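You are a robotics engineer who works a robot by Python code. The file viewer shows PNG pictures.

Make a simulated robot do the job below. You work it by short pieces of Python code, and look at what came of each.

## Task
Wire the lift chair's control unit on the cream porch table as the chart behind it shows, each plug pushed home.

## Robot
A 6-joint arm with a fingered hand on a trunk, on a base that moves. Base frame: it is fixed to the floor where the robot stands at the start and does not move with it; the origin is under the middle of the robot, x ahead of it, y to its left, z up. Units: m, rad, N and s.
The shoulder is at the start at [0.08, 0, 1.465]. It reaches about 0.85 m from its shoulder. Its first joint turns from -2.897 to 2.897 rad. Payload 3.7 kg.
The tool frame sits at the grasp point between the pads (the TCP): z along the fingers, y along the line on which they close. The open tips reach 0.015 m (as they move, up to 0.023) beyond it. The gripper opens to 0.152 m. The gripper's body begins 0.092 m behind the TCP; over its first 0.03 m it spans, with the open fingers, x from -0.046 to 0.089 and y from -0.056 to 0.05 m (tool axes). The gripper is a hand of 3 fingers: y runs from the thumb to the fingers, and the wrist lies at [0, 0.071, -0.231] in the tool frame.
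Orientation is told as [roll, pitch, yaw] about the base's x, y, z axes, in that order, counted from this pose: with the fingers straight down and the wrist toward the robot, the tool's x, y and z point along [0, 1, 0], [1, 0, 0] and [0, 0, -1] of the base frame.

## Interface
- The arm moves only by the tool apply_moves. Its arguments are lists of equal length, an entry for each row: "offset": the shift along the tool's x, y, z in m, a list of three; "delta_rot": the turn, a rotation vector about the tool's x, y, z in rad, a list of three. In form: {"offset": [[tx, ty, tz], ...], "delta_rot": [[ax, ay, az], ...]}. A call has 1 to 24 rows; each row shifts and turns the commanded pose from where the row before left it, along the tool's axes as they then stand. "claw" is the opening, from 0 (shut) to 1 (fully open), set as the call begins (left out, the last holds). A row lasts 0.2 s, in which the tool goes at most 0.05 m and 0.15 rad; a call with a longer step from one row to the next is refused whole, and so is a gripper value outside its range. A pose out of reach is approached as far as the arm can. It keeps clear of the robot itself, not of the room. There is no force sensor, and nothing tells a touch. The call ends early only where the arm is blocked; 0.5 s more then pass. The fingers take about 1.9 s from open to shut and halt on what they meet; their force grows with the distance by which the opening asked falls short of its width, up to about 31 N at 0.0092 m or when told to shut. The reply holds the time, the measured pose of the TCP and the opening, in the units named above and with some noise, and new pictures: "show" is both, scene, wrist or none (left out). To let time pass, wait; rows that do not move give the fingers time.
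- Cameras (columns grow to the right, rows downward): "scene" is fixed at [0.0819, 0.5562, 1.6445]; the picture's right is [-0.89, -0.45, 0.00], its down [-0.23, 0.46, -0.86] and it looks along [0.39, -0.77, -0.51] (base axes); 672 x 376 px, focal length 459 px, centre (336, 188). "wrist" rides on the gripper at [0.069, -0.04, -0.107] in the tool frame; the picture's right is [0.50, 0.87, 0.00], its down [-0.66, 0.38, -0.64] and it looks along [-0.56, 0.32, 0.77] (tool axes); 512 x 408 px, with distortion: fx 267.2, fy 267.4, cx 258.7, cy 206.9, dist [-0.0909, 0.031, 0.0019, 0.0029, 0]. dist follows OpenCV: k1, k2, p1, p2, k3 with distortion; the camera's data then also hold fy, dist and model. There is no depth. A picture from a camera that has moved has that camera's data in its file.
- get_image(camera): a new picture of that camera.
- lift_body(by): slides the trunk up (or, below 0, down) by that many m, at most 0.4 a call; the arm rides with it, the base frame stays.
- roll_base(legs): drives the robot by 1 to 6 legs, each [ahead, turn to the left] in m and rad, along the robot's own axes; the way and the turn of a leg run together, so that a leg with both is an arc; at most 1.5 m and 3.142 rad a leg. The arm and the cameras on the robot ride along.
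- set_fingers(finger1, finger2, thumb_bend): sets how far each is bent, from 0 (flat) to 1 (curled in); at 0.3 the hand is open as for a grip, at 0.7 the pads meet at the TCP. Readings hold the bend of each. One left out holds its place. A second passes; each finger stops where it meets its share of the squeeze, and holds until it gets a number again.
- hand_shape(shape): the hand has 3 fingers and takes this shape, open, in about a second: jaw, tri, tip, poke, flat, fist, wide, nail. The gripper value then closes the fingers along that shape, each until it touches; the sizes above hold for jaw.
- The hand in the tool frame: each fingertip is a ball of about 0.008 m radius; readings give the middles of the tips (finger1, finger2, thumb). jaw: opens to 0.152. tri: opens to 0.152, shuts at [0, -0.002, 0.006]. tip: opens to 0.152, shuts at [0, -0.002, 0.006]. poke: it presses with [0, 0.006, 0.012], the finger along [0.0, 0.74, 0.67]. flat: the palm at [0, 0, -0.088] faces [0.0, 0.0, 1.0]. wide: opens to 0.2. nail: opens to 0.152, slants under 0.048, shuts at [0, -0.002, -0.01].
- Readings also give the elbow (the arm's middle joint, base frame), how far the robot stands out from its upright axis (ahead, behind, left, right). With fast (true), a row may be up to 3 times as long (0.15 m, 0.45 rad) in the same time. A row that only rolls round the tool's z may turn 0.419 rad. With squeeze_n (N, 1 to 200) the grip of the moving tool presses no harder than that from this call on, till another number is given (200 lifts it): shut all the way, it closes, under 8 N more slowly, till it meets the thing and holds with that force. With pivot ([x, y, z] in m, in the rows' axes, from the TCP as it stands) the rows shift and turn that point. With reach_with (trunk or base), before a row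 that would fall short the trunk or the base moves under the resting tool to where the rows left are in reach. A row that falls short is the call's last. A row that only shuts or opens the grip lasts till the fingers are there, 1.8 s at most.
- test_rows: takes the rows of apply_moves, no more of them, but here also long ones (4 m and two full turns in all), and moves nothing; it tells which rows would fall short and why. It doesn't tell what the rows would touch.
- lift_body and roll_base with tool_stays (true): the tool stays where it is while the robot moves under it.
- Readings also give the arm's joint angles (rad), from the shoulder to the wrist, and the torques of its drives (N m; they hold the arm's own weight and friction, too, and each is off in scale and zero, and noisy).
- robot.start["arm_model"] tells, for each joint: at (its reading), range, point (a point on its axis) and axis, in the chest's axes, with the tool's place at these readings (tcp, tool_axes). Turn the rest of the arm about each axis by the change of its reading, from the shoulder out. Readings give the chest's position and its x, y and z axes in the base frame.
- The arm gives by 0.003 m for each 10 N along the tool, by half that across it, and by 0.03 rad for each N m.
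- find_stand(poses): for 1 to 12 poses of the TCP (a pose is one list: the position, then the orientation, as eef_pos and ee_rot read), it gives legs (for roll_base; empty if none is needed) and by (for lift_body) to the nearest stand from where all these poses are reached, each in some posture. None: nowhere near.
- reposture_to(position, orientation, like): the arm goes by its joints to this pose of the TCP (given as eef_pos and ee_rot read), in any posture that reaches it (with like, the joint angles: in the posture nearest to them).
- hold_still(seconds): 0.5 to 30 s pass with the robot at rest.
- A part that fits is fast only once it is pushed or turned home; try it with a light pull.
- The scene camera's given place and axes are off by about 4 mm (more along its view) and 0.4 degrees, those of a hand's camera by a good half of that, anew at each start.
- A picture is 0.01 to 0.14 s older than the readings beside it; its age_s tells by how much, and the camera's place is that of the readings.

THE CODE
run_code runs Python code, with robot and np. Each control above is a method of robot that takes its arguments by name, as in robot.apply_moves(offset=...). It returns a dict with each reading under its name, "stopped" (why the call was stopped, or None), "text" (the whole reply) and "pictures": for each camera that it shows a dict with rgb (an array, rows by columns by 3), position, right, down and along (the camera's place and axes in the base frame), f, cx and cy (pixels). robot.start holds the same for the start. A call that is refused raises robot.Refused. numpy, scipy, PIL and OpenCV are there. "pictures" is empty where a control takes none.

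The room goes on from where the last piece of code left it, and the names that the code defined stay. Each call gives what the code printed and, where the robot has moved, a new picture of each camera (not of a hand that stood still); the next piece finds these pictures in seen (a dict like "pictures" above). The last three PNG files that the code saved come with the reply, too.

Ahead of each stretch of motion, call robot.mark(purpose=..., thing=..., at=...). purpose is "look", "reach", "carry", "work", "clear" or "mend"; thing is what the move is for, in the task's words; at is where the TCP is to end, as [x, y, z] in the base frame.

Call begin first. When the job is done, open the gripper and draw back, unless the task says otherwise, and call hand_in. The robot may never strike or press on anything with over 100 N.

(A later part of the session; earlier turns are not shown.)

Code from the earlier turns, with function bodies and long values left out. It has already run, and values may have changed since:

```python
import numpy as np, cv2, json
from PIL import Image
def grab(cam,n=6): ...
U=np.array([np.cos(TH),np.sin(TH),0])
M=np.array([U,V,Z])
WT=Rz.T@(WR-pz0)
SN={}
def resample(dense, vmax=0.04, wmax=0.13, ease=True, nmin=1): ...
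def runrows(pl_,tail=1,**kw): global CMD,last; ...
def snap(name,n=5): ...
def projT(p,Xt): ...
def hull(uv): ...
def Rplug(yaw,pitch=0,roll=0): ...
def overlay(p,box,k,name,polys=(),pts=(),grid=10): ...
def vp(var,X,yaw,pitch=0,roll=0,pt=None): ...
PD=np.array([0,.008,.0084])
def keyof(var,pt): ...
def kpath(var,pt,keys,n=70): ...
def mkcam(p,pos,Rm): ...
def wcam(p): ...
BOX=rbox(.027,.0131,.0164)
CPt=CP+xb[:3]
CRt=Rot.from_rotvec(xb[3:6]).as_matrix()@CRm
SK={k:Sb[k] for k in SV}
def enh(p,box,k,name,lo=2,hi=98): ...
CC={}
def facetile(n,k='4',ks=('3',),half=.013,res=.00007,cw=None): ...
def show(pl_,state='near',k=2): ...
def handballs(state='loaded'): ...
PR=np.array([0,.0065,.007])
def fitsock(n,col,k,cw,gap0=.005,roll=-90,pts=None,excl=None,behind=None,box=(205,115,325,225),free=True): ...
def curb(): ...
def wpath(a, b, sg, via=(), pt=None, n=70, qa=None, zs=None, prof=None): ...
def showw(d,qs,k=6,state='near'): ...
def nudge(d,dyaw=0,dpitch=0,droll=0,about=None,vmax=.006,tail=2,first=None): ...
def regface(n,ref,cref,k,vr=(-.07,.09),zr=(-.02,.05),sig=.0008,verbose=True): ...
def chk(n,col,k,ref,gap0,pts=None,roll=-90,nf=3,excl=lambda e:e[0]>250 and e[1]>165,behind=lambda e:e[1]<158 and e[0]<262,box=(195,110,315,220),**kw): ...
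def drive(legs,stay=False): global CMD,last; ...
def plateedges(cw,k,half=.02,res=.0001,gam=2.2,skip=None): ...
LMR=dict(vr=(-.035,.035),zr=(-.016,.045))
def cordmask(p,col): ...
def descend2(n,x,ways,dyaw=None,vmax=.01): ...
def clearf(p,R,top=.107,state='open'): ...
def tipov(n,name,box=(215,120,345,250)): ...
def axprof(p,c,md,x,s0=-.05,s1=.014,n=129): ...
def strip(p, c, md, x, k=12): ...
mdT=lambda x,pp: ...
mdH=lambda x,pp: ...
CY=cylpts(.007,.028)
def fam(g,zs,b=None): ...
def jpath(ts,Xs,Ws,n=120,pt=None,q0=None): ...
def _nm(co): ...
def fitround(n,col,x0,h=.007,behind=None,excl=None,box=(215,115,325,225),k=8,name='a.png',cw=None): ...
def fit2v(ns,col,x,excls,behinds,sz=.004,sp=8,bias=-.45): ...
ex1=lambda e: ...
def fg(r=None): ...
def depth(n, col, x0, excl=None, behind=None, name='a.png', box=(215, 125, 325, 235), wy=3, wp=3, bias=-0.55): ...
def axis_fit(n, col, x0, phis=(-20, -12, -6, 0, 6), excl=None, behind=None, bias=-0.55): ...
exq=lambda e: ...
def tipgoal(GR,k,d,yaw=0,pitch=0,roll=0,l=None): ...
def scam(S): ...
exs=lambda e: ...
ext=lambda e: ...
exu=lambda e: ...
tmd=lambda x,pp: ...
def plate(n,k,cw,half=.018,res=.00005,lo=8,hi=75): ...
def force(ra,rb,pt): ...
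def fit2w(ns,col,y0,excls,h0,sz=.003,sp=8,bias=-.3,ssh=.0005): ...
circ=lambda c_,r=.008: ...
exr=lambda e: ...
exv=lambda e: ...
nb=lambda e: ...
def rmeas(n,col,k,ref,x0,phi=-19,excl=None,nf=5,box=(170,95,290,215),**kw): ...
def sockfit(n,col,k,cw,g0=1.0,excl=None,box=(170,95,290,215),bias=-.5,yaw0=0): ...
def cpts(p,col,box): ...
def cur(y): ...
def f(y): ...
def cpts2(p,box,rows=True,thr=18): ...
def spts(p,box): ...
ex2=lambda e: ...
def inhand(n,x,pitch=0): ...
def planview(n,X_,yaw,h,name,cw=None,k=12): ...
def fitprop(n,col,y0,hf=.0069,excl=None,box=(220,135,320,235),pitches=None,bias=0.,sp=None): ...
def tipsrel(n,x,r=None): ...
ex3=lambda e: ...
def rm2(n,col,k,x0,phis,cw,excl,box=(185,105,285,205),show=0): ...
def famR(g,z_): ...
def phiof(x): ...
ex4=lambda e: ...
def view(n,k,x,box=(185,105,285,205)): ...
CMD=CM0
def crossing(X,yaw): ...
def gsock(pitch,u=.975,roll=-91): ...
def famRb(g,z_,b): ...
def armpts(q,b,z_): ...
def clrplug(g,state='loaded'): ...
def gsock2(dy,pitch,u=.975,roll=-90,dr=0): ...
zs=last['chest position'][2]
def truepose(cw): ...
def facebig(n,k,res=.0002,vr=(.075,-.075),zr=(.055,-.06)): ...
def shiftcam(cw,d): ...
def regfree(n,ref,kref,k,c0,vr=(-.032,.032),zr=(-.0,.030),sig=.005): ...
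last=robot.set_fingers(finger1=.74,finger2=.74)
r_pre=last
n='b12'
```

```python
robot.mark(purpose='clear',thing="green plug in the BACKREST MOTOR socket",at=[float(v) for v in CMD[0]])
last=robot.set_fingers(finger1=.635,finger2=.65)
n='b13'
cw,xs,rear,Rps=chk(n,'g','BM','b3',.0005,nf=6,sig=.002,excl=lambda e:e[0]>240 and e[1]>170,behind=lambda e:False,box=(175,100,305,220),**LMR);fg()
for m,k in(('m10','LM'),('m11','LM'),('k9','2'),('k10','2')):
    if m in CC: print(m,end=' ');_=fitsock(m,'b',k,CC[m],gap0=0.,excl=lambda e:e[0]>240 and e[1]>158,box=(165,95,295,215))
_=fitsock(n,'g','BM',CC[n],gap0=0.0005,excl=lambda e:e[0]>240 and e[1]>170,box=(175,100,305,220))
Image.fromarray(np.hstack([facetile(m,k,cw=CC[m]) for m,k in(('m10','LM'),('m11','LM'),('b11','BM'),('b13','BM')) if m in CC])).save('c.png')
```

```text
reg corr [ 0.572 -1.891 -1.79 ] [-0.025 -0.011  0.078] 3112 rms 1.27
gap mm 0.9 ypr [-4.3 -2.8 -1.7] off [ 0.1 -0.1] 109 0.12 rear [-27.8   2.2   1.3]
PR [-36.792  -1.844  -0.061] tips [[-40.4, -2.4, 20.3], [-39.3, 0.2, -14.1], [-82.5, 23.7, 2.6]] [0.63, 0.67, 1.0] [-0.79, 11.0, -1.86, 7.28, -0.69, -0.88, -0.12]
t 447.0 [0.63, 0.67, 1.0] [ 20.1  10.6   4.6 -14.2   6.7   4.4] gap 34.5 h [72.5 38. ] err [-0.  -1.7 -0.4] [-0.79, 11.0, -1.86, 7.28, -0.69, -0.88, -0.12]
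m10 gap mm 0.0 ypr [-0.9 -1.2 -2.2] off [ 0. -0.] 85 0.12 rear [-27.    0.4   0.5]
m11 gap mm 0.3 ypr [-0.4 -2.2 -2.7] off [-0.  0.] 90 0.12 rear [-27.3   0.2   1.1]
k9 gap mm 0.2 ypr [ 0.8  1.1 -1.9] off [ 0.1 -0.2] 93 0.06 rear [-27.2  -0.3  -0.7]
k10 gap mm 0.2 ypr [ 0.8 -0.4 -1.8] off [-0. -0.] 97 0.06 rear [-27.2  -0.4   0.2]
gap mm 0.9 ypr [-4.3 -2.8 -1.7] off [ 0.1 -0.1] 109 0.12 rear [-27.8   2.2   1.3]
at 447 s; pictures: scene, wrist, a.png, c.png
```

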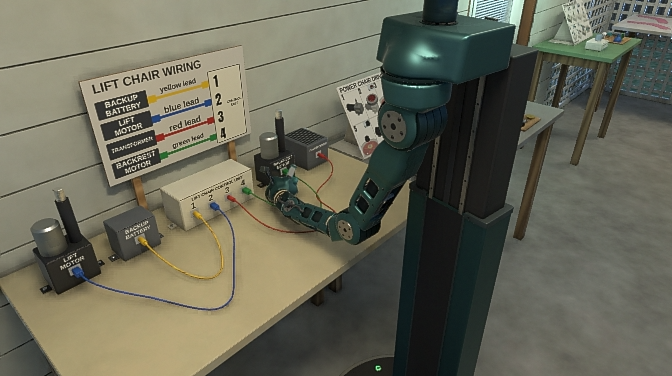

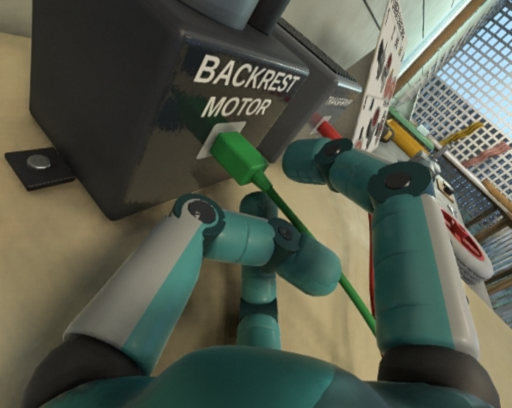

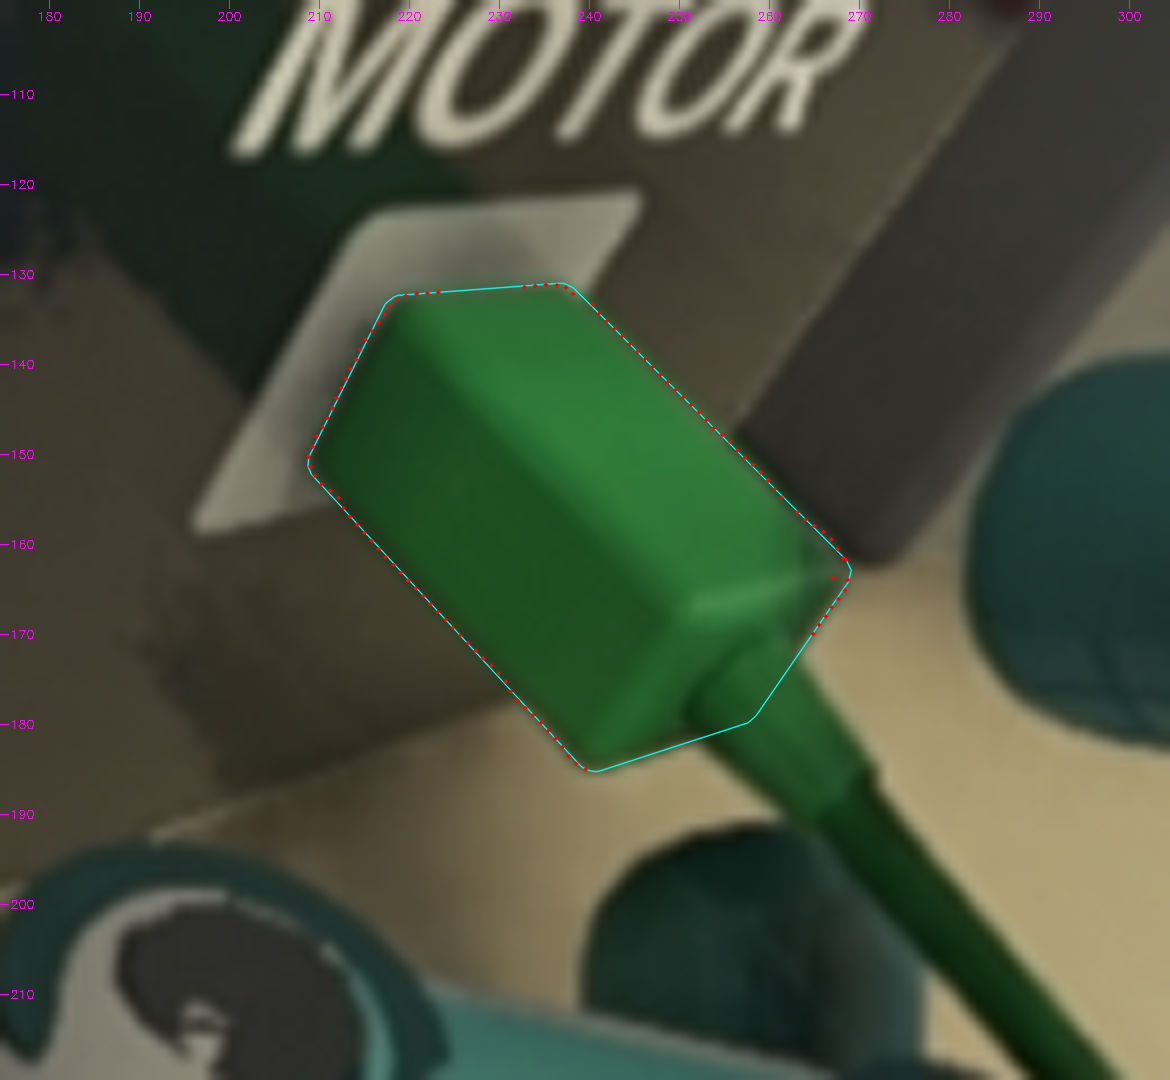

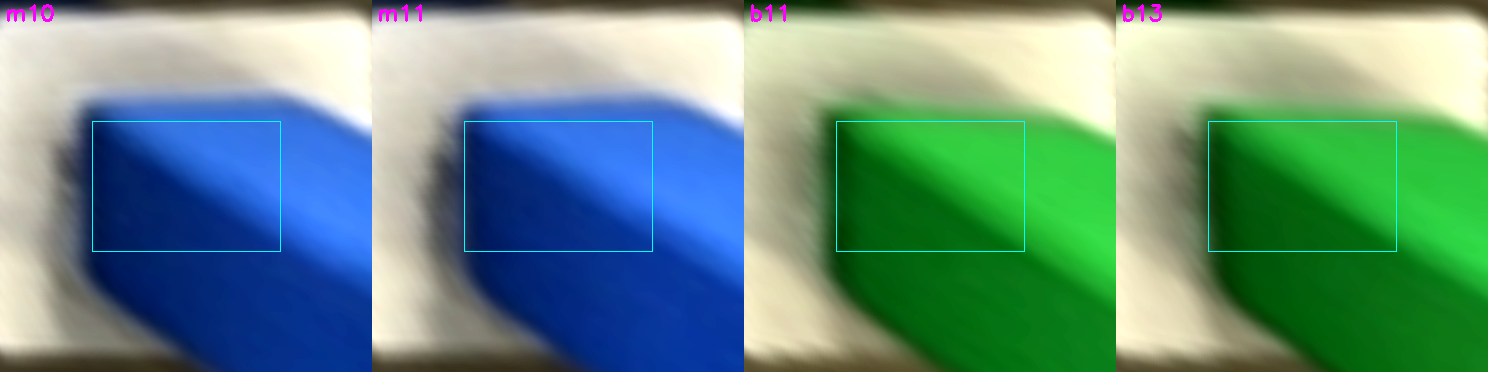

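```python
robot.mark(purpose='work',thing="press the green plug square and home in the BACKREST MOTOR socket",at=[float(v) for v in CMD[0]+U*.012])
nudge((-.5,3.5,.5),vmax=.004,tail=1)
last=robot.set_fingers(finger1=.74,finger2=.74)
n='b14'
cw,xs,rear,Rps=chk(n,'g','BM','b3',.0005,sig=.002,excl=lambda e:e[0]>240 and e[1]>158,behind=lambda e:False,box=(175,100,305,220),**LMR);fg();r_pre=last
```

```text
t 447.7 err mm(uvz) [ 1.1 -1.9 -0.3] rot deg [-0.23 -0.03  0.23] q [1.501, 0.304, 0.0, 1.073, -2.236, -0.22, -2.464]
reg corr [ 0.629 -1.542 -1.398] [ 0.003 -0.064  0.004] 3110 rms 1.38
gap mm 0.9 ypr [-4.3 -3.6 -1.5] off [0. 0.] 85 0.1 rear [-27.8   2.1   1.8]
PR [-37.818   1.776   1.164] tips [[-36.9, 2.8, 10.0], [-38.3, 5.6, -5.4], [-84.3, 26.8, 3.0]] [0.69, 0.7, 1.0] [-1.19, 13.22, -1.9, 8.2, -0.97, -0.75, -0.33]
t 448.7 [0.69, 0.7, 1.0] [ 8.9  5.5  6.4 -6.6  4.4  3.9] gap 15.7 h [62.5 47.1] err [-0.3 -3.5  0.6] [-1.19, 13.22, -1.9, 8.2, -0.97, -0.75, -0.33]
at 449 s; pictures: scene, wrist, a.png
```

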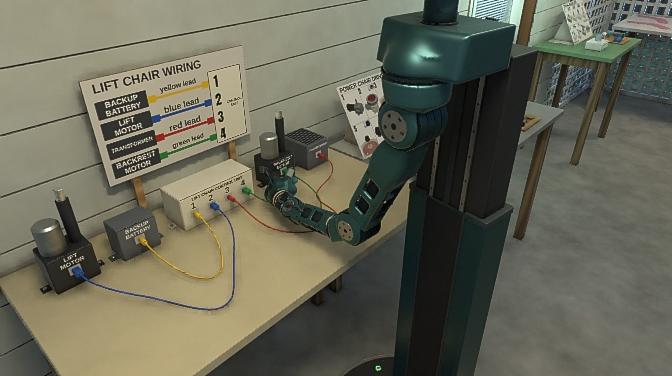

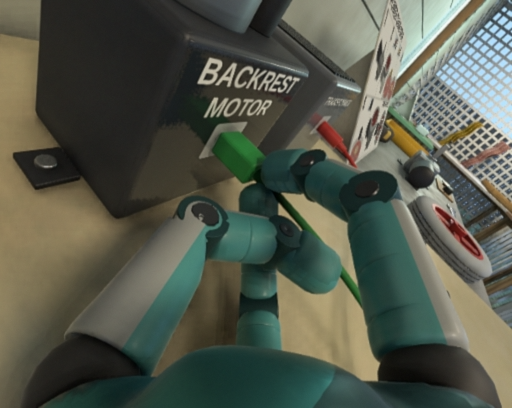

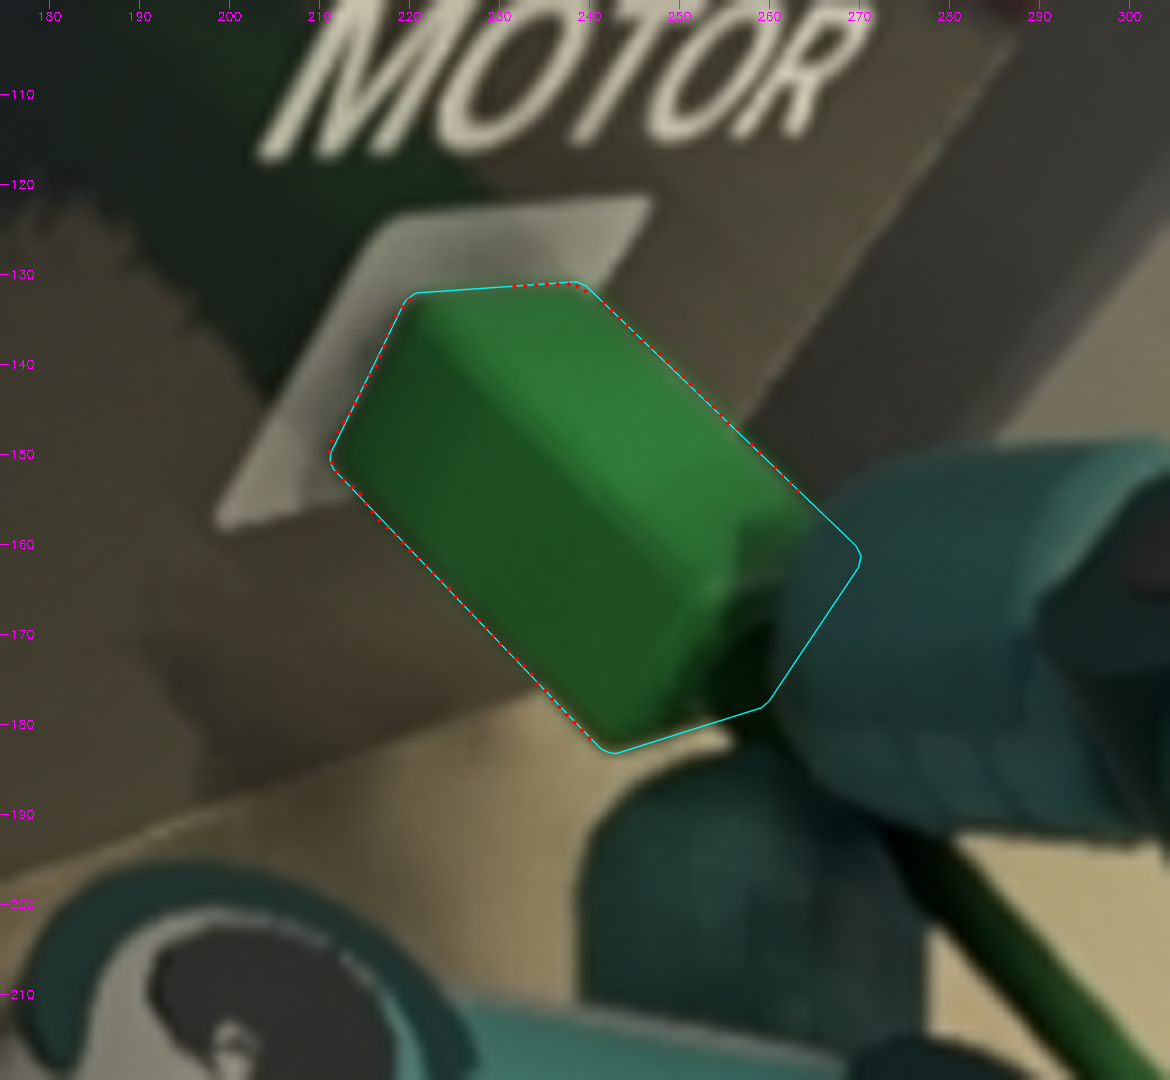

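```python
nudge((11.5,-3,-1.2),first=(3,-3,-1.2),vmax=.003)
n='b15'
cw,xs,rear,Rps=chk(n,'g','BM','b3',.0003,sig=.002,excl=lambda e:e[0]>245 and e[1]>160,behind=lambda e:False,box=(175,100,305,220),**LMR);fg();force(SN['b13']['r'],last,PR)
```

```text
t 450.6 err mm(uvz) [-7.6 -3.5 -2.4] rot deg [-0.15 -0.05 -0.29] q [1.504, 0.335, 0.0, 1.007, -2.33, -0.246, -2.367]
reg corr [-0.622 -0.508 -1.173] [-0.023 -0.02   0.027] 3107 rms 1.52
gap mm 0.5 ypr [ 0.2 -0.7 -0.8] off [-0.  0.] 82 0.09 rear [-27.5  -0.1   0.3]
PR [-34.331  -0.803  -1.357] tips [[-34.7, -0.3, 9.2], [-34.8, 3.0, -7.9], [-80.0, 24.7, 0.9]] [0.69, 0.71, 1.0] [-2.21, 19.16, -1.92, 8.74, -1.04, 0.49, -0.29]
t 450.6 [0.69, 0.71, 1.0] [10.5  6.9  6.  -6.6  4.4  3.9] gap 17.4 h [60.  42.9] err [-7.6 -3.5 -2.4] [-2.21, 19.16, -1.92, 8.74, -1.04, 0.49, -0.29]
robot pushes with (u,v,z) [18.5 -3.7 -0. ] +- [1.1 0.8 0.4] resid [-0.14  0.43 -0.47  0.16 -0.03 -0.07]
at 451 s; pictures: scene, wrist, a.png
```

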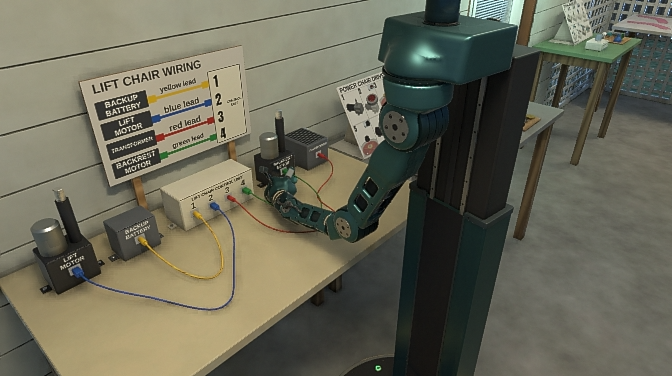

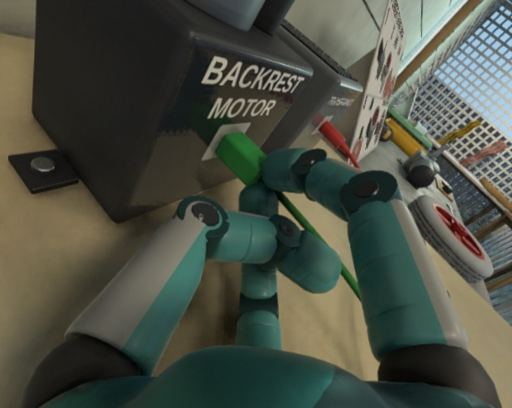

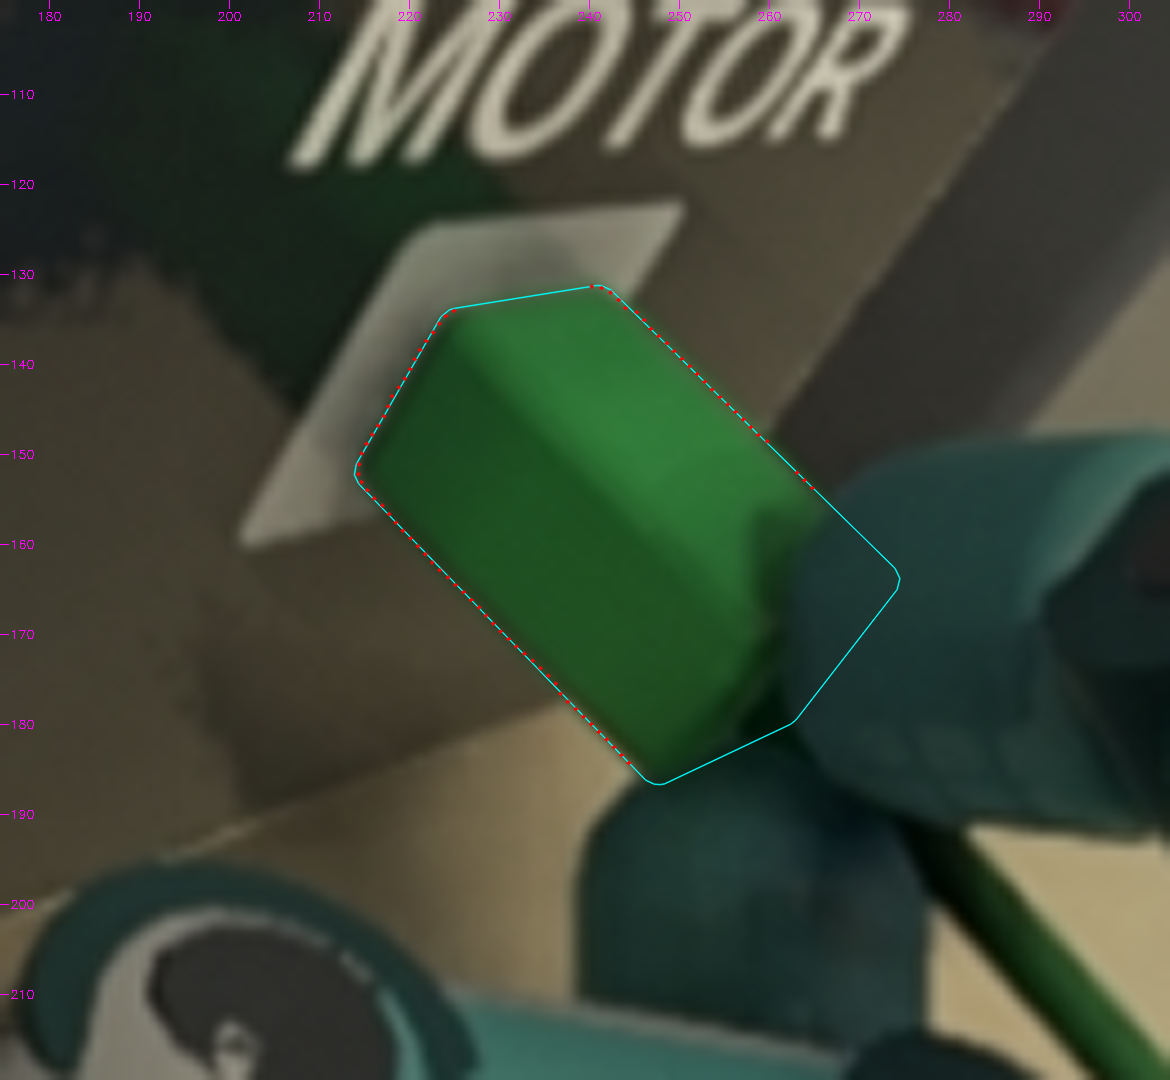

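```python
robot.mark(purpose='work',thing="light pull on the green plug in the BACKREST MOTOR socket",at=[float(v) for v in CMD[0]-U*.014])
nudge((-13.5,.3,0),vmax=.004)
fg();force(SN['b13']['r'],last,PR)
robot.mark(purpose='clear',thing="green plug in the BACKREST MOTOR socket",at=[float(v) for v in CMD[0]])
last=robot.set_fingers(finger1=.625,finger2=.65)
n='b16'
cw,xs,rear,Rps=chk(n,'g','BM','b3',.0005,nf=6,sig=.002,excl=lambda e:e[0]>240 and e[1]>170,behind=lambda e:False,box=(175,100,305,220),**LMR);fg()
```

```text
t 452.0 err mm(uvz) [ 3.7 -2.5 -1.4] rot deg [-0.04  0.1   0.22] q [1.508, 0.302, 0.0, 1.07, -2.278, -0.215, -2.421]
t 452.0 [0.68, 0.71, 1.0] [10.5  6.9  6.  -5.3  2.8  3.2] gap 16.6 h [60.9 45.1] err [ 3.7 -2.5 -1.4] [0.7, 10.67, -1.93, 7.96, -0.67, -1.57, -0.35]
robot pushes with (u,v,z) [-2.8 -1.4  1.8] +- [1.1 0.8 0.4] resid [ 0.19 -0.27  0.13  0.14  0.08 -0.06]
reg corr [-0.316 -1.007 -1.125] [-0.019 -0.038 -0.006] 3141 rms 1.25
gap mm 0.5 ypr [ 0.2 -1.1 -0.7] off [-0.  0.] 102 0.12 rear [-27.5  -0.1   0.5]
PR [-39.758   0.029   0.443] tips [[-43.5, -2.6, 20.1], [-43.5, -0.8, -14.0], [-85.3, 25.1, 2.3]] [0.62, 0.65, 1.0] [-0.67, 11.3, -1.89, 6.96, -0.69, -0.78, -0.14]
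t 453.9 [0.62, 0.65, 1.0] [ 19.4  11.9   6.2 -14.6   9.4   6. ] gap 34.1 h [72.4 38.4] err [ 0.7 -1.7  1. ] [-0.67, 11.3, -1.89, 6.96, -0.69, -0.78, -0.14]
at 454 s; pictures: scene, wrist, a.png
```

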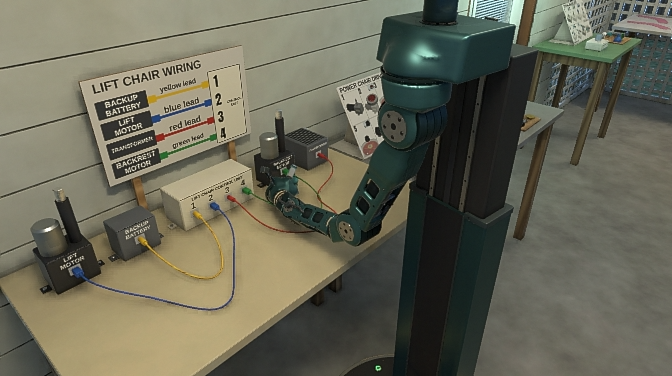

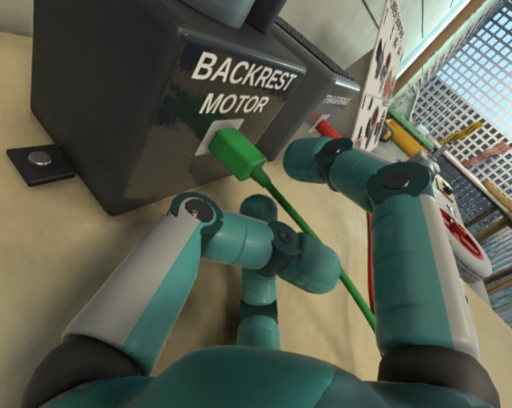

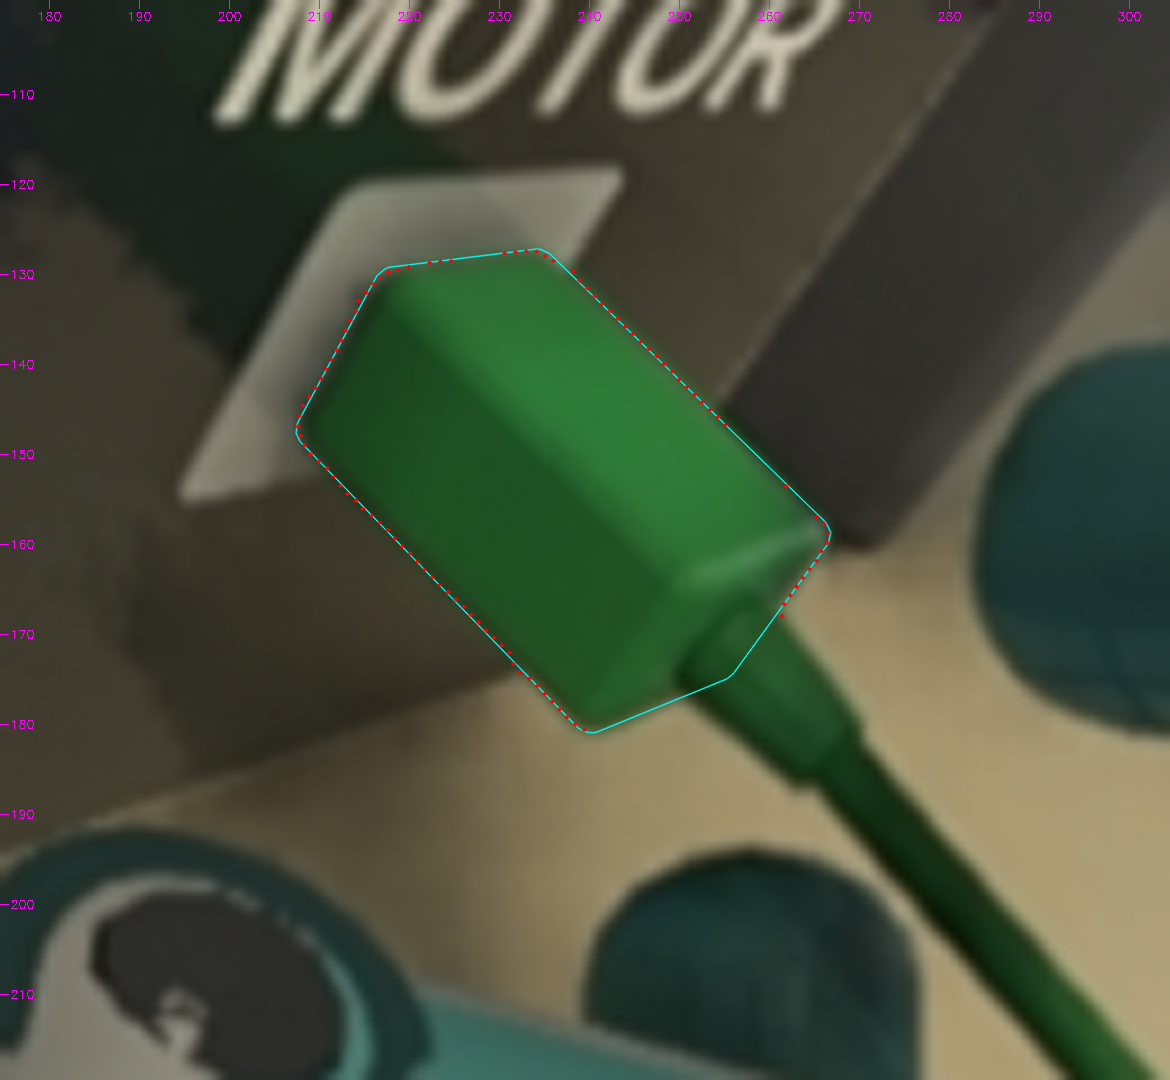

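```python
k0=keyof('D',PD);print(k0)
def camat(g):
    c0=wcam(SN['b16']);Rc=g[1]@CRt;return mkcam(c0,g[0]+g[1]@CPt,Rc)
def cordclr(g):
    P_=np.array([.977,-.3424,.8893])+np.linspace(0,1,30)[:,None]*np.array([-.13,.008,-.012]);o=9
    for c_1,r_1,tag in handballs('near'):
        o=min(o,np.linalg.norm(P_-M@(g[0]+g[1]@c_1),axis=1).min()-r_1-.003)
    return round(o*1e3)
for key in([.84,-.20,1.0,-20,15,-20],[.82,-.18,1.02,-25,20,-20],[.82,-.15,1.0,-30,10,-30],[.80,-.2,1.04,-25,20,-30]):
    g=vp('D',key[:3],*key[3:],pt=PD);cm=camat(g)
    print(key,fam(g,zs),{k:np.round(projT(cm,SK[k])[0]).astype(int).tolist() for k in('1','2','3','4','BM','TR')})
```

```text
[  0.963  -0.341   0.891  -2.287  -3.212 -89.72 ]
[0.84, -0.2, 1.0, -20, 15, -20] ['L+ 0.09 [ 1.12 -0.01  2.2   2.09  0.87  0.45]', 'R- 0.31 [ 1.12 -0.01  2.2  -1.06 -0.87 -2.69]'] {'1': [143, 307], '2': [160, 267], '3': [178, 224], '4': [197, 180], 'BM': [256, 50], 'TR': [316, -80]}
[0.82, -0.18, 1.02, -25, 20, -20] ['L+-0.04 [ 0.96 -0.    2.19  1.81  1.    0.6 ]', 'R- 0.37 [ 0.96 -0.    2.19 -1.33 -1.   -2.54]'] {'1': [163, 307], '2': [178, 267], '3': [194, 226], '4': [211, 184], 'BM': [258, 68], 'TR': [303, -39]}
[0.82, -0.15, 1.0, -30, 10, -30] ['L+-0.31 [0.86 0.18 1.99 1.8  1.27 0.42]', 'R- 0.28 [ 0.86  0.18  1.99 -1.35 -1.27 -2.72]'] {'1': [111, 314], '2': [128, 263], '3': [145, 214], '4': [162, 166], 'BM': [208, 45], 'TR': [247, -54]}
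[0.8, -0.2, 1.04, -25, 20, -30] ['L+-0.08 [ 0.95 -0.01  2.23  1.79  1.04  0.4 ]', 'R- 0.26 [ 0.95 -0.01  2.23 -1.35 -1.04 -2.74]'] {'1': [127, 337], '2': [146, 295], '3': [165, 254], '4': [184, 214], 'BM': [234, 111], 'TR': [277, 26]}
at 454 s; pictures: none, as the robot has not moved
```

```python
for key in([.84,-.19,.99,-15,32,-15],[.83,-.18,.99,-20,35,-20],[.82,-.17,1.0,-20,35,-15],[.82,-.2,1.0,-15,30,-25]):
    g=vp('D',key[:3],*key[3:],pt=PD);cm=camat(g)
    print(key,fam(g,zs),{k:np.round(projT(cm,SK[k])[0]).astype(int).tolist() for k in('BB','1','2','3','4','BM','TR')},np.round(M@(g[0]+g[1]@WT),3))
keys=[[.953,-.322,.897,-5,-3,-80],[.935,-.302,.925,-9,2,-65],[.89,-.26,.975,-15,15,-42],[.82,-.19,1.0,-20,30,-22]]
dn=kpath('D',PD,keys);pl=resample(dn,.022,.10);show(pl,'near',1)
print([cordclr(g) for g in dn[:24]]);print([clrplug(g,'near')['relief'] for g in dn[:30:2]])
```

```text
[0.84, -0.19, 0.99, -15, 32, -15] ['L+ 0.39 [ 1.14 -0.18  2.06  1.39  0.57  1.31]', 'R- 0.50 [ 1.14 -0.18  2.06 -1.75 -0.57 -1.83]'] {'BB': [129, 381], '1': [178, 293], '2': [198, 257], '3': [220, 218], '4': [244, 177], 'BM': [316, 53], 'TR': [396, -82]} [ 0.615 -0.09   1.008]
[0.83, -0.18, 0.99, -20, 35, -20] ['L+ 0.13 [ 0.99 -0.13  1.96  1.24  0.83  1.29]', 'R- 0.61 [ 0.99 -0.13  1.96 -1.9  -0.83 -1.85]'] {'BB': [109, 422], '1': [168, 314], '2': [190, 274], '3': [212, 233], '4': [235, 192], 'BM': [300, 78], 'TR': [359, -25]} [ 0.62  -0.049  0.993]
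[0.82, -0.17, 1.0, -20, 35, -15] ['L+ 0.14 [ 0.97 -0.17  2.04  1.29  0.82  1.3 ]', 'R- 0.52 [ 0.97 -0.17  2.04 -1.85 -0.82 -1.84]'] {'BB': [141, 388], '1': [190, 293], '2': [209, 256], '3': [229, 217], '4': [250, 177], 'BM': [311, 63], 'TR': [372, -50]} [ 0.604 -0.05   1.006]
[0.82, -0.2, 1.0, -15, 30, -25] ['L+ 0.30 [ 1.08 -0.19  2.11  1.48  0.66  1.02]', 'R- 0.46 [ 1.08 -0.19  2.11 -1.66 -0.66 -2.12]'] {'BB': [80, 411], '1': [143, 309], '2': [166, 272], '3': [190, 234], '4': [214, 195], 'BM': [284, 88], 'TR': [349, -9]} [ 0.606 -0.077  1.019]
margin -0.12348688978021727 17
[ 1.5   0.29  1.08 -2.22 -0.22 -2.48] [ 0.963 -0.341  0.891] {'f': 1, 'b': 10, 'c': 107, 'w': 19} {'fing': 9, 'thumb': 9, 'b': 9, 'c': 9, 'w': 9}
[ 1.48  0.28  1.13 -1.99 -0.23 -2.66] [ 0.961 -0.336  0.892] {'f': 3, 'b': 14, 'c': 112, 'w': 25} {'fing': 9, 'thumb': 9, 'b': 9, 'c': 9, 'w': 9}
[ 1.45  0.27  1.21 -1.61 -0.26 -2.96] [ 0.956 -0.327  0.895] {'f': 8, 'b': 23, 'c': 125, 'w': 38} {'fing': 9, 'thumb': 9, 'b': 9, 'c': 9, 'w': 9}
[ 1.42  0.25  1.3  -1.33 -0.32  3.13] [ 0.95  -0.318  0.9  ] {'f': 16, 'b': 36, 'c': 140, 'w': 53} {'fing': 9, 'thumb': 9, 'b': 9, 'c': 9, 'w': 9}
[ 1.4   0.23  1.39 -1.2  -0.37  3.07] [ 0.945 -0.312  0.909] {'f': 27, 'b': 50, 'c': 157, 'w': 70} {'fing': 9, 'thumb': 9, 'b': 9, 'c': 9, 'w': 9}
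[ 1.38  0.22  1.47 -1.14 -0.42  3.08] [ 0.939 -0.306  0.92 ] {'f': 40, 'b': 65, 'c': 175, 'w': 88} {'fing': 9, 'thumb': 9, 'b': 9, 'c': 9, 'w': 9}
[ 1.37  0.2   1.55 -1.1  -0.47  3.12] [ 0.931 -0.298  0.93 ] {'f': 52, 'b': 79, 'c': 191, 'w': 104} {'fing': 9, 'thumb': 9, 'b': 9, 'c': 9, 'w': 9}
[ 1.35  0.18  1.63 -1.08 -0.51 -3.11] [ 0.923 -0.291  0.941] {'f': 65, 'b': 94, 'c': 206, 'w': 119} {'fing': 9, 'thumb': 9, 'b': 9, 'c': 9, 'w': 9}
[ 1.33  0.15  1.71 -1.08 -0.55 -3.05] [ 0.915 -0.283  0.952] {'f': 78, 'b': 109, 'c': 220, 'w': 131} {'fing': 9, 'thumb': 9, 'b': 9, 'c': 9, 'w': 9}
[ 1.31  0.12  1.79 -1.11 -0.57 -2.96] [ 0.905 -0.274  0.963] {'f': 91, 'b': 122, 'c': 232, 'w': 140} {'fing': 9, 'thumb': 9, 'b': 9, 'c': 9, 'w': 9}
[ 1.28  0.09  1.86 -1.15 -0.6  -2.86] [ 0.894 -0.264  0.972] {'f': 102, 'b': 133, 'c': 242, 'w': 147} {'fing': 9, 'thumb': 9, 'b': 9, 'c': 9, 'w': 9}
[ 1.25  0.05  1.92 -1.23 -0.62 -2.73] [ 0.882 -0.252  0.98 ] {'f': 111, 'b': 142, 'c': 247, 'w': 150} {'fing': 9, 'thumb': 9, 'b': 9, 'c': 9, 'w': 9}
[ 1.2   0.    1.98 -1.32 -0.65 -2.58] [ 0.868 -0.238  0.987] {'f': 119, 'b': 150, 'c': 251, 'w': 152} {'fing': 9, 'thumb': 9, 'b': 9, 'c': 9, 'w': 9}
[ 1.15 -0.04  2.02 -1.42 -0.68 -2.44] [ 0.854 -0.224  0.992] {'f': 126, 'b': 155, 'c': 253, 'w': 150} {'fing': 9, 'thumb': 9, 'b': 9, 'c': 9, 'w': 9}
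[ 1.09 -0.08  2.05 -1.53 -0.73 -2.3 ] [ 0.839 -0.21   0.997] {'f': 132, 'b': 159, 'c': 252, 'w': 147} {'fing': 9, 'thumb': 9, 'b': 9, 'c': 9, 'w': 9}
[ 1.03 -0.12  2.07 -1.63 -0.77 -2.18] [ 0.827 -0.197  0.999] {'f': 135, 'b': 160, 'c': 250, 'w': 142} {'fing': 9, 'thumb': 9, 'b': 9, 'c': 9, 'w': 9}
[ 1.   -0.14  2.08 -1.68 -0.8  -2.12] [ 0.82 -0.19  1.  ] {'f': 137, 'b': 161, 'c': 248, 'w': 139} {'fing': 9, 'thumb': 9, 'b': 9, 'c': 9, 'w': 9}
[ 1.   -0.14  2.08 -1.68 -0.8  -2.12] [ 0.82 -0.19  1.  ] {'f': 137, 'b': 161, 'c': 248, 'w': 139} {'fing': 9, 'thumb': 9, 'b': 9, 'c': 9, 'w': 9}
max dq [0.059 0.045 0.    0.091 0.383 0.058 6.232]
[0, 1, 2, 3, 5, 6, 8, 10, 12, 14, 16, 18, 20, 22, 24, 27, 29, 32, 34, 37, 40, 43, 46, 49]
[36, 33, 33, 34, 37, 41, 46, 52, 59, 67, 74, 82, 84, 84, 85]
at 454 s; pictures: none, as the robot has not moved
```

```python
ge=vp('D',(.83,-.19,1.0),-18,32,-18,pt=PD)
d_,qs_=wpath(CMD,ge,-1,via=[(.956,-.325,.895),(.945,-.31,.91),(.92,-.285,.95),(.875,-.235,.99)],prof=([0,.1,.25,.6,1],[0,.01,.08,.5,1]))
showw(d_,qs_,5,'near')
print([cordclr(g) for g in d_[:24]]);print([clrplug(g,'near')['relief'] for g in d_[:40:2]])
pl=resample(d_,.022,.10);print(len(pl));print([np.round(M@(p+R@PD),3).tolist() for p,R in pl])
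print(np.round(armpts(qs_[-1],curb(),zs)[3],3))
```

```text
margin 0.49
[ 1.5   0.29  1.08 -2.22 -0.22 -2.48] [ 0.963 -0.341  0.891] [ -2.3  -3.2 -89.7] {'f': 1, 'b': 10, 'c': 107, 'w': 19}
[ 1.47  0.25  1.15 -2.22 -0.23 -2.47] [ 0.956 -0.326  0.895] [ -0.9  -1.9 -89.5] {'f': 4, 'b': 13, 'c': 110, 'w': 20}
[ 1.45  0.21  1.22 -2.21 -0.23 -2.47] [ 0.948 -0.314  0.905] [ -0.1   0.5 -88.6] {'f': 12, 'b': 21, 'c': 121, 'w': 24}
[ 1.43  0.18  1.3  -2.19 -0.25 -2.45] [ 0.94  -0.305  0.917] [  0.2   3.6 -86.7] {'f': 23, 'b': 32, 'c': 135, 'w': 31}
[ 1.41  0.15  1.37 -2.17 -0.28 -2.42] [ 0.933 -0.297  0.931] [  0.1   7.2 -83.8] {'f': 36, 'b': 45, 'c': 152, 'w': 39}
[ 1.38  0.12  1.45 -2.13 -0.31 -2.38] [ 0.925 -0.29   0.944] [ -0.6  11.3 -79.5] {'f': 49, 'b': 60, 'c': 170, 'w': 49}
[ 1.35  0.09  1.52 -2.08 -0.35 -2.34] [ 0.916 -0.28   0.955] [ -1.8  15.6 -73.7] {'f': 61, 'b': 74, 'c': 187, 'w': 60}
[ 1.32  0.06  1.6  -2.03 -0.4  -2.29] [ 0.906 -0.27   0.966] [ -3.4  19.8 -67.1] {'f': 74, 'b': 89, 'c': 204, 'w': 71}
[ 1.28  0.03  1.67 -1.98 -0.45 -2.24] [ 0.897 -0.259  0.976] [ -5.3  23.6 -60.2] {'f': 87, 'b': 103, 'c': 217, 'w': 82}
[ 1.24  0.    1.75 -1.94 -0.49 -2.19] [ 0.886 -0.247  0.984] [ -7.1  26.6 -53.4] {'f': 99, 'b': 116, 'c': 228, 'w': 93}
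[ 1.21 -0.03  1.82 -1.9  -0.53 -2.15] [ 0.876 -0.236  0.99 ] [ -9.2  28.9 -46.4] {'f': 108, 'b': 127, 'c': 236, 'w': 102}
[ 1.17 -0.06  1.89 -1.85 -0.58 -2.1 ] [ 0.864 -0.224  0.994] [-11.5  30.6 -39.1] {'f': 117, 'b': 137, 'c': 240, 'w': 111}
[ 1.13 -0.09  1.96 -1.81 -0.62 -2.05] [ 0.853 -0.212  0.997] [-13.9  31.7 -31.6] {'f': 125, 'b': 146, 'c': 243, 'w': 119}
[ 1.09 -0.13  2.02 -1.76 -0.66 -2.01] [ 0.84  -0.2    0.999] [-16.2  32.1 -24. ] {'f': 133, 'b': 155, 'c': 244, 'w': 128}
[ 1.06 -0.16  2.08 -1.72 -0.7  -1.97] [ 0.83 -0.19  1.  ] [-18.  32. -18.] {'f': 138, 'b': 161, 'c': 243, 'w': 134}
[0, 1, 2, 3, 5, 7, 8, 10, 12, 14, 16, 18, 21, 23, 25, 27, 29, 31, 33, 36, 38, 41, 43, 46]
[36, 35, 35, 36, 37, 38, 40, 43, 48, 53, 59, 65, 72, 79, 86, 92, 91, 91, 91, 93]
18
[[0.963, -0.341, 0.891], [0.96, -0.332, 0.892], [0.951, -0.318, 0.9], [0.942, -0.307, 0.915], [0.933, -0.298, 0.93], [0.926, -0.291, 0.942], [0.919, -0.284, 0.952], [0.912, -0.276, 0.959], [0.905, -0.269, 0.967], [0.898, -0.261, 0.974], [0.89, -0.252, 0.981], [0.882, -0.242, 0.987], [0.873, -0.233, 0.991], [0.864, -0.223, 0.994], [0.854, -0.214, 0.997], [0.844, -0.204, 0.999], [0.835, -0.195, 1.0], [0.83, -0.19, 1.0]]
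[ 0.373 -0.163  0.961]
at 454 s; pictures: none, as the robot has not moved
```

```python
pl=resample(d_,.022,.12);print(len(pl))
i0=next(i for i,(p,R) in enumerate(pl) if (p+R@PD)[2]>.978)
robot.mark(purpose='clear',thing="draw back from the wired units",at=[float(v) for v in ge[0]])
runrows(pl[:i0+1],tail=0)
if not last['stopped']: runrows(pl[i0:],tail=2,claw=1.0)
print(last['text'][:600])
n='b17';snap(n,6);enh(SN[n],(120,10,420,340),3,'a.png')
ps=grab('scene',6);enh(ps,(20,120,400,330),3,'b.png')
```

```text
16
t 456.4 err mm(uvz) [-0.9 -1.5 -0.3] rot deg [ 0.06 -0.11  0.  ] q [1.265, 0.014, 0.0, 1.726, -1.955, -0.464, -2.211]
t 458.9 err mm(uvz) [-1.  -1.8  0.3] rot deg [-0.12  0.    0.15] q [1.072, -0.166, 0.0, 2.08, -1.723, -0.688, -1.969]
t: 458.9
eef_pos: [0.7476, -0.3968, 1.0102]
ee_rot: [0.708, 1.153, 3.058]
opening: 0.1517
shape: jaw
bend: [0.3, 0.3, 0.3]
fingertips: [[0.0729, 0.0416, 0.0069], [-0.0729, 0.0428, 0.0051], [-0.0001, -0.0839, 0.006]]
joint angles: [1.072, -0.166, 0.0, 2.08, -1.723, -0.688, -1.969]
joint torques: [-0.31, 5.35, -1.86, 6.84, -0.93, 0.14, 0.0]
elbow: [0.3144, -0.2534, 0.961]
joints allow a turn about the tool's z of: [2.269, -0.349]
trunk travel left (down, up): [-0.664, 0.176]
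robot x, y, heading: [0.3033, -0.3271, 1.164]
stands out: [0.268, 0.268, 0.304, 0.485]
chest position: [0.3054, -0.3267, 1
at 459 s; pictures: scene, wrist, a.png, b.png
```

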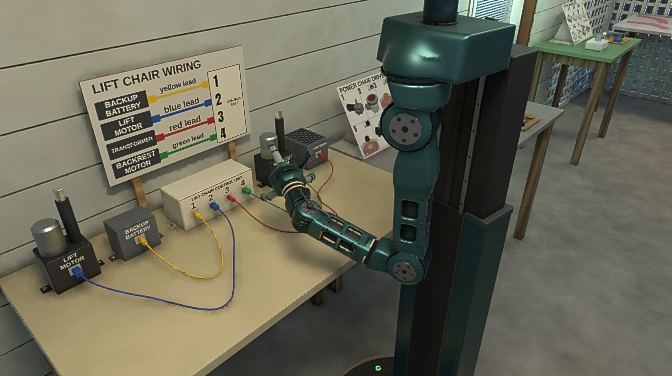

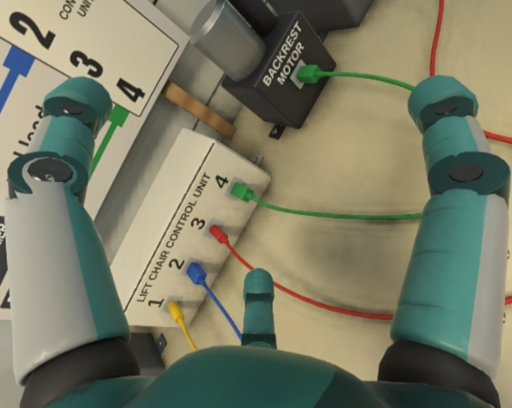

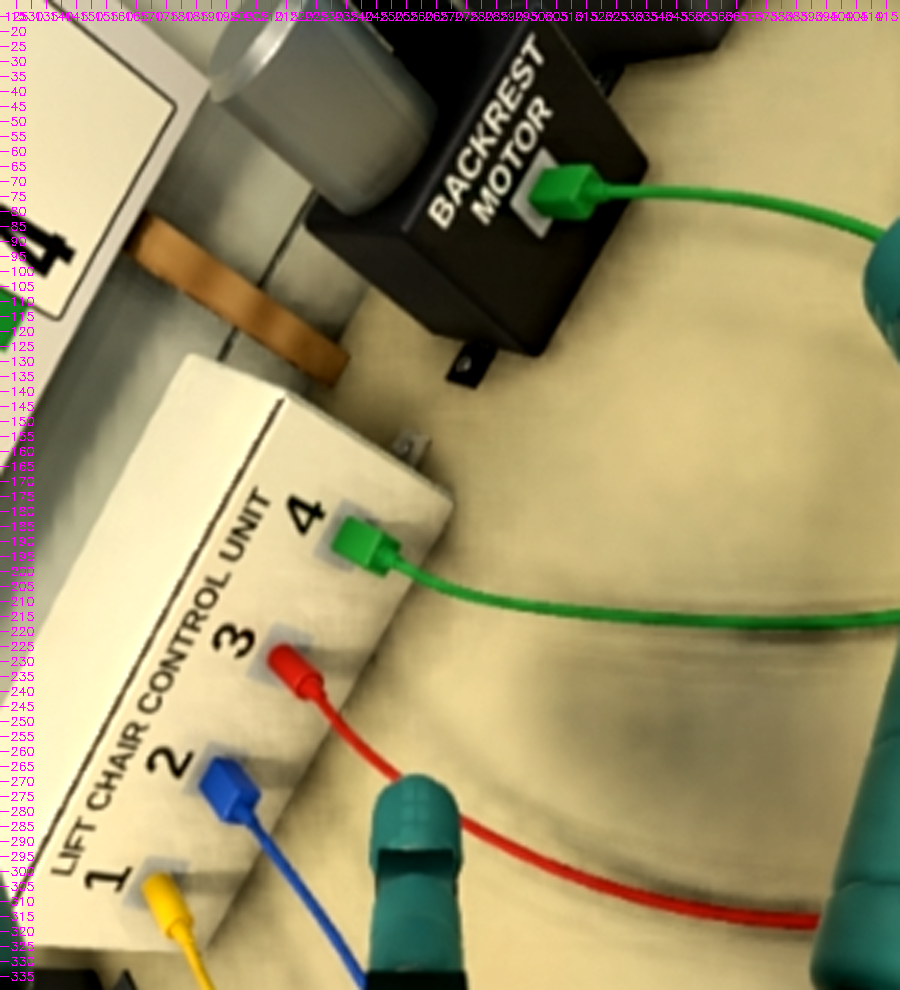

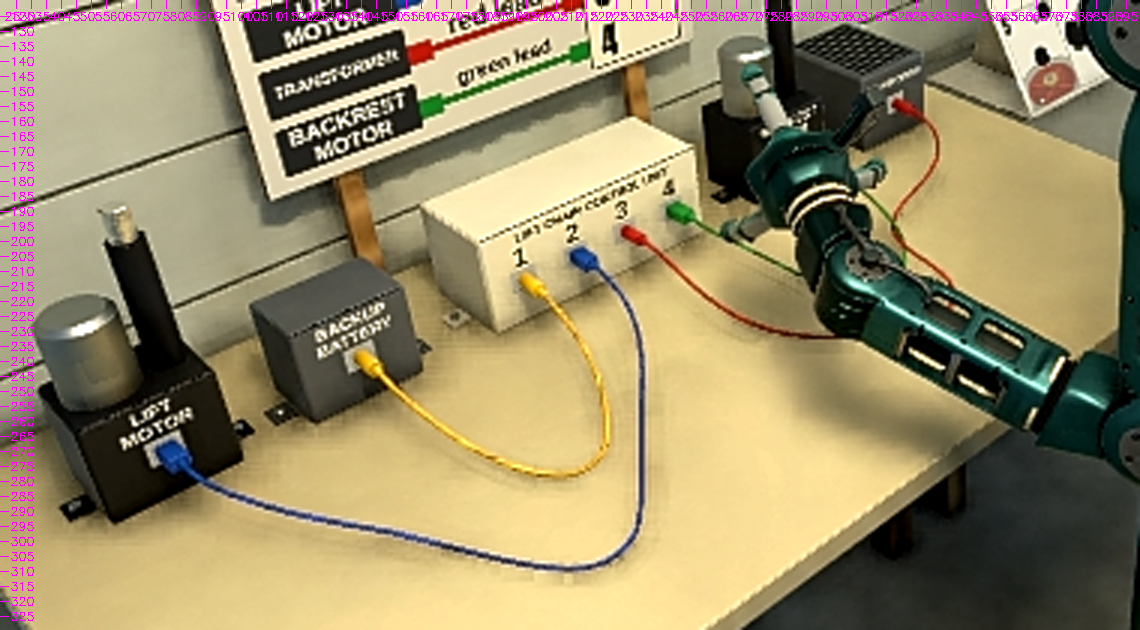

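```python
n='b17'
refs=[m for m in('x0','y0','y6','k3','h5') if m in CC];print(refs)
cw=regface(n,'k3',CC['k3'],'2',vr=(-.14,.08),zr=(.012,.05),sig=.002);CC[n]=cw
H=[]
for k in('1','3'): H.append(hull(projT(cw,CY+SK[k])))
for k in('2','4'): H.append(hull(projT(cw,BOX@Rplug(0,0,-np.pi/2).T+SK[k])))
overlay(SN[n],(155,170,275,330),7,'a.png',H,[])
for k,col in(('2','b'),('4','g')):
    print(k,end=' ');cen=projT(cw,SK[k]-[.022,0,0])[0]
    fitsock(n,col,k,cw,gap0=0.,excl=lambda e:e[0]>cen[0] and e[1]>cen[1]-2)
for k,col in(('1','y'),('3','r')):
    print(k,end=' ');cen=projT(cw,SK[k]-[.022,0,0])[0]
    sockfit(n,col,k,cw,0,excl=lambda e:e[1]>cen[1],bias=-.2)
cb=regface(n,'b3',CC['b3'],'BM',vr=(-.045,.045),zr=(.012,.045),sig=.002);cen=projT(cb,SK['BM']-[.022,0,0])[0]
print('BM',end=' ');fitsock(n,'g','BM',cb,gap0=0.,excl=lambda e:e[0]>cen[0])
overlay(SN[n],(155,170,275,330),7,'a.png',H,[])
enh(ps,(70,40,260,195),5,'b.png')
enh(SN['b16'],(295,100,350,150),14,'c.png')
```

```text
['y0', 'y6', 'k3']
reg corr [-3.881  1.906  2.293] [0.015 0.003 0.011] 1348 rms 1.81
2 gap mm 1.3 ypr [-2.6  0.1 -0.4] off [0.7 0.2] 44 0.15 rear [-28.2   2.    0.1]
4 gap mm 1.1 ypr [ 1.3 -0.4 -4.8] off [-0.4  0. ] 42 0.15 rear [-28.1  -1.    0.2]
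1 front-sock [-1.37  1.44  0.14] yaw,pitch [-0.8 -0.2] 28
tips [[-227.3, -263.2, 101.4], [-164.1, -137.8, 62.3], [-145.3, -191.1, 197.1]]
3 front-sock [-0.4   0.89  0.03] yaw,pitch [-1.2 -0.1] 28
tips [[-227.0, -143.0, 101.4], [-163.7, -17.6, 62.3], [-145.0, -71.0, 197.1]]
reg corr [ 3.803 -0.973 -3.123] [-0.039 -0.026  0.014] 3294 rms 4.63
BM gap mm 0.5 ypr [ 1.  -1.2 -0.6] off [-0.  0.] 32 0.12 rear [-27.5  -0.5   0.6]
at 459 s; pictures: a.png, b.png, c.png
```

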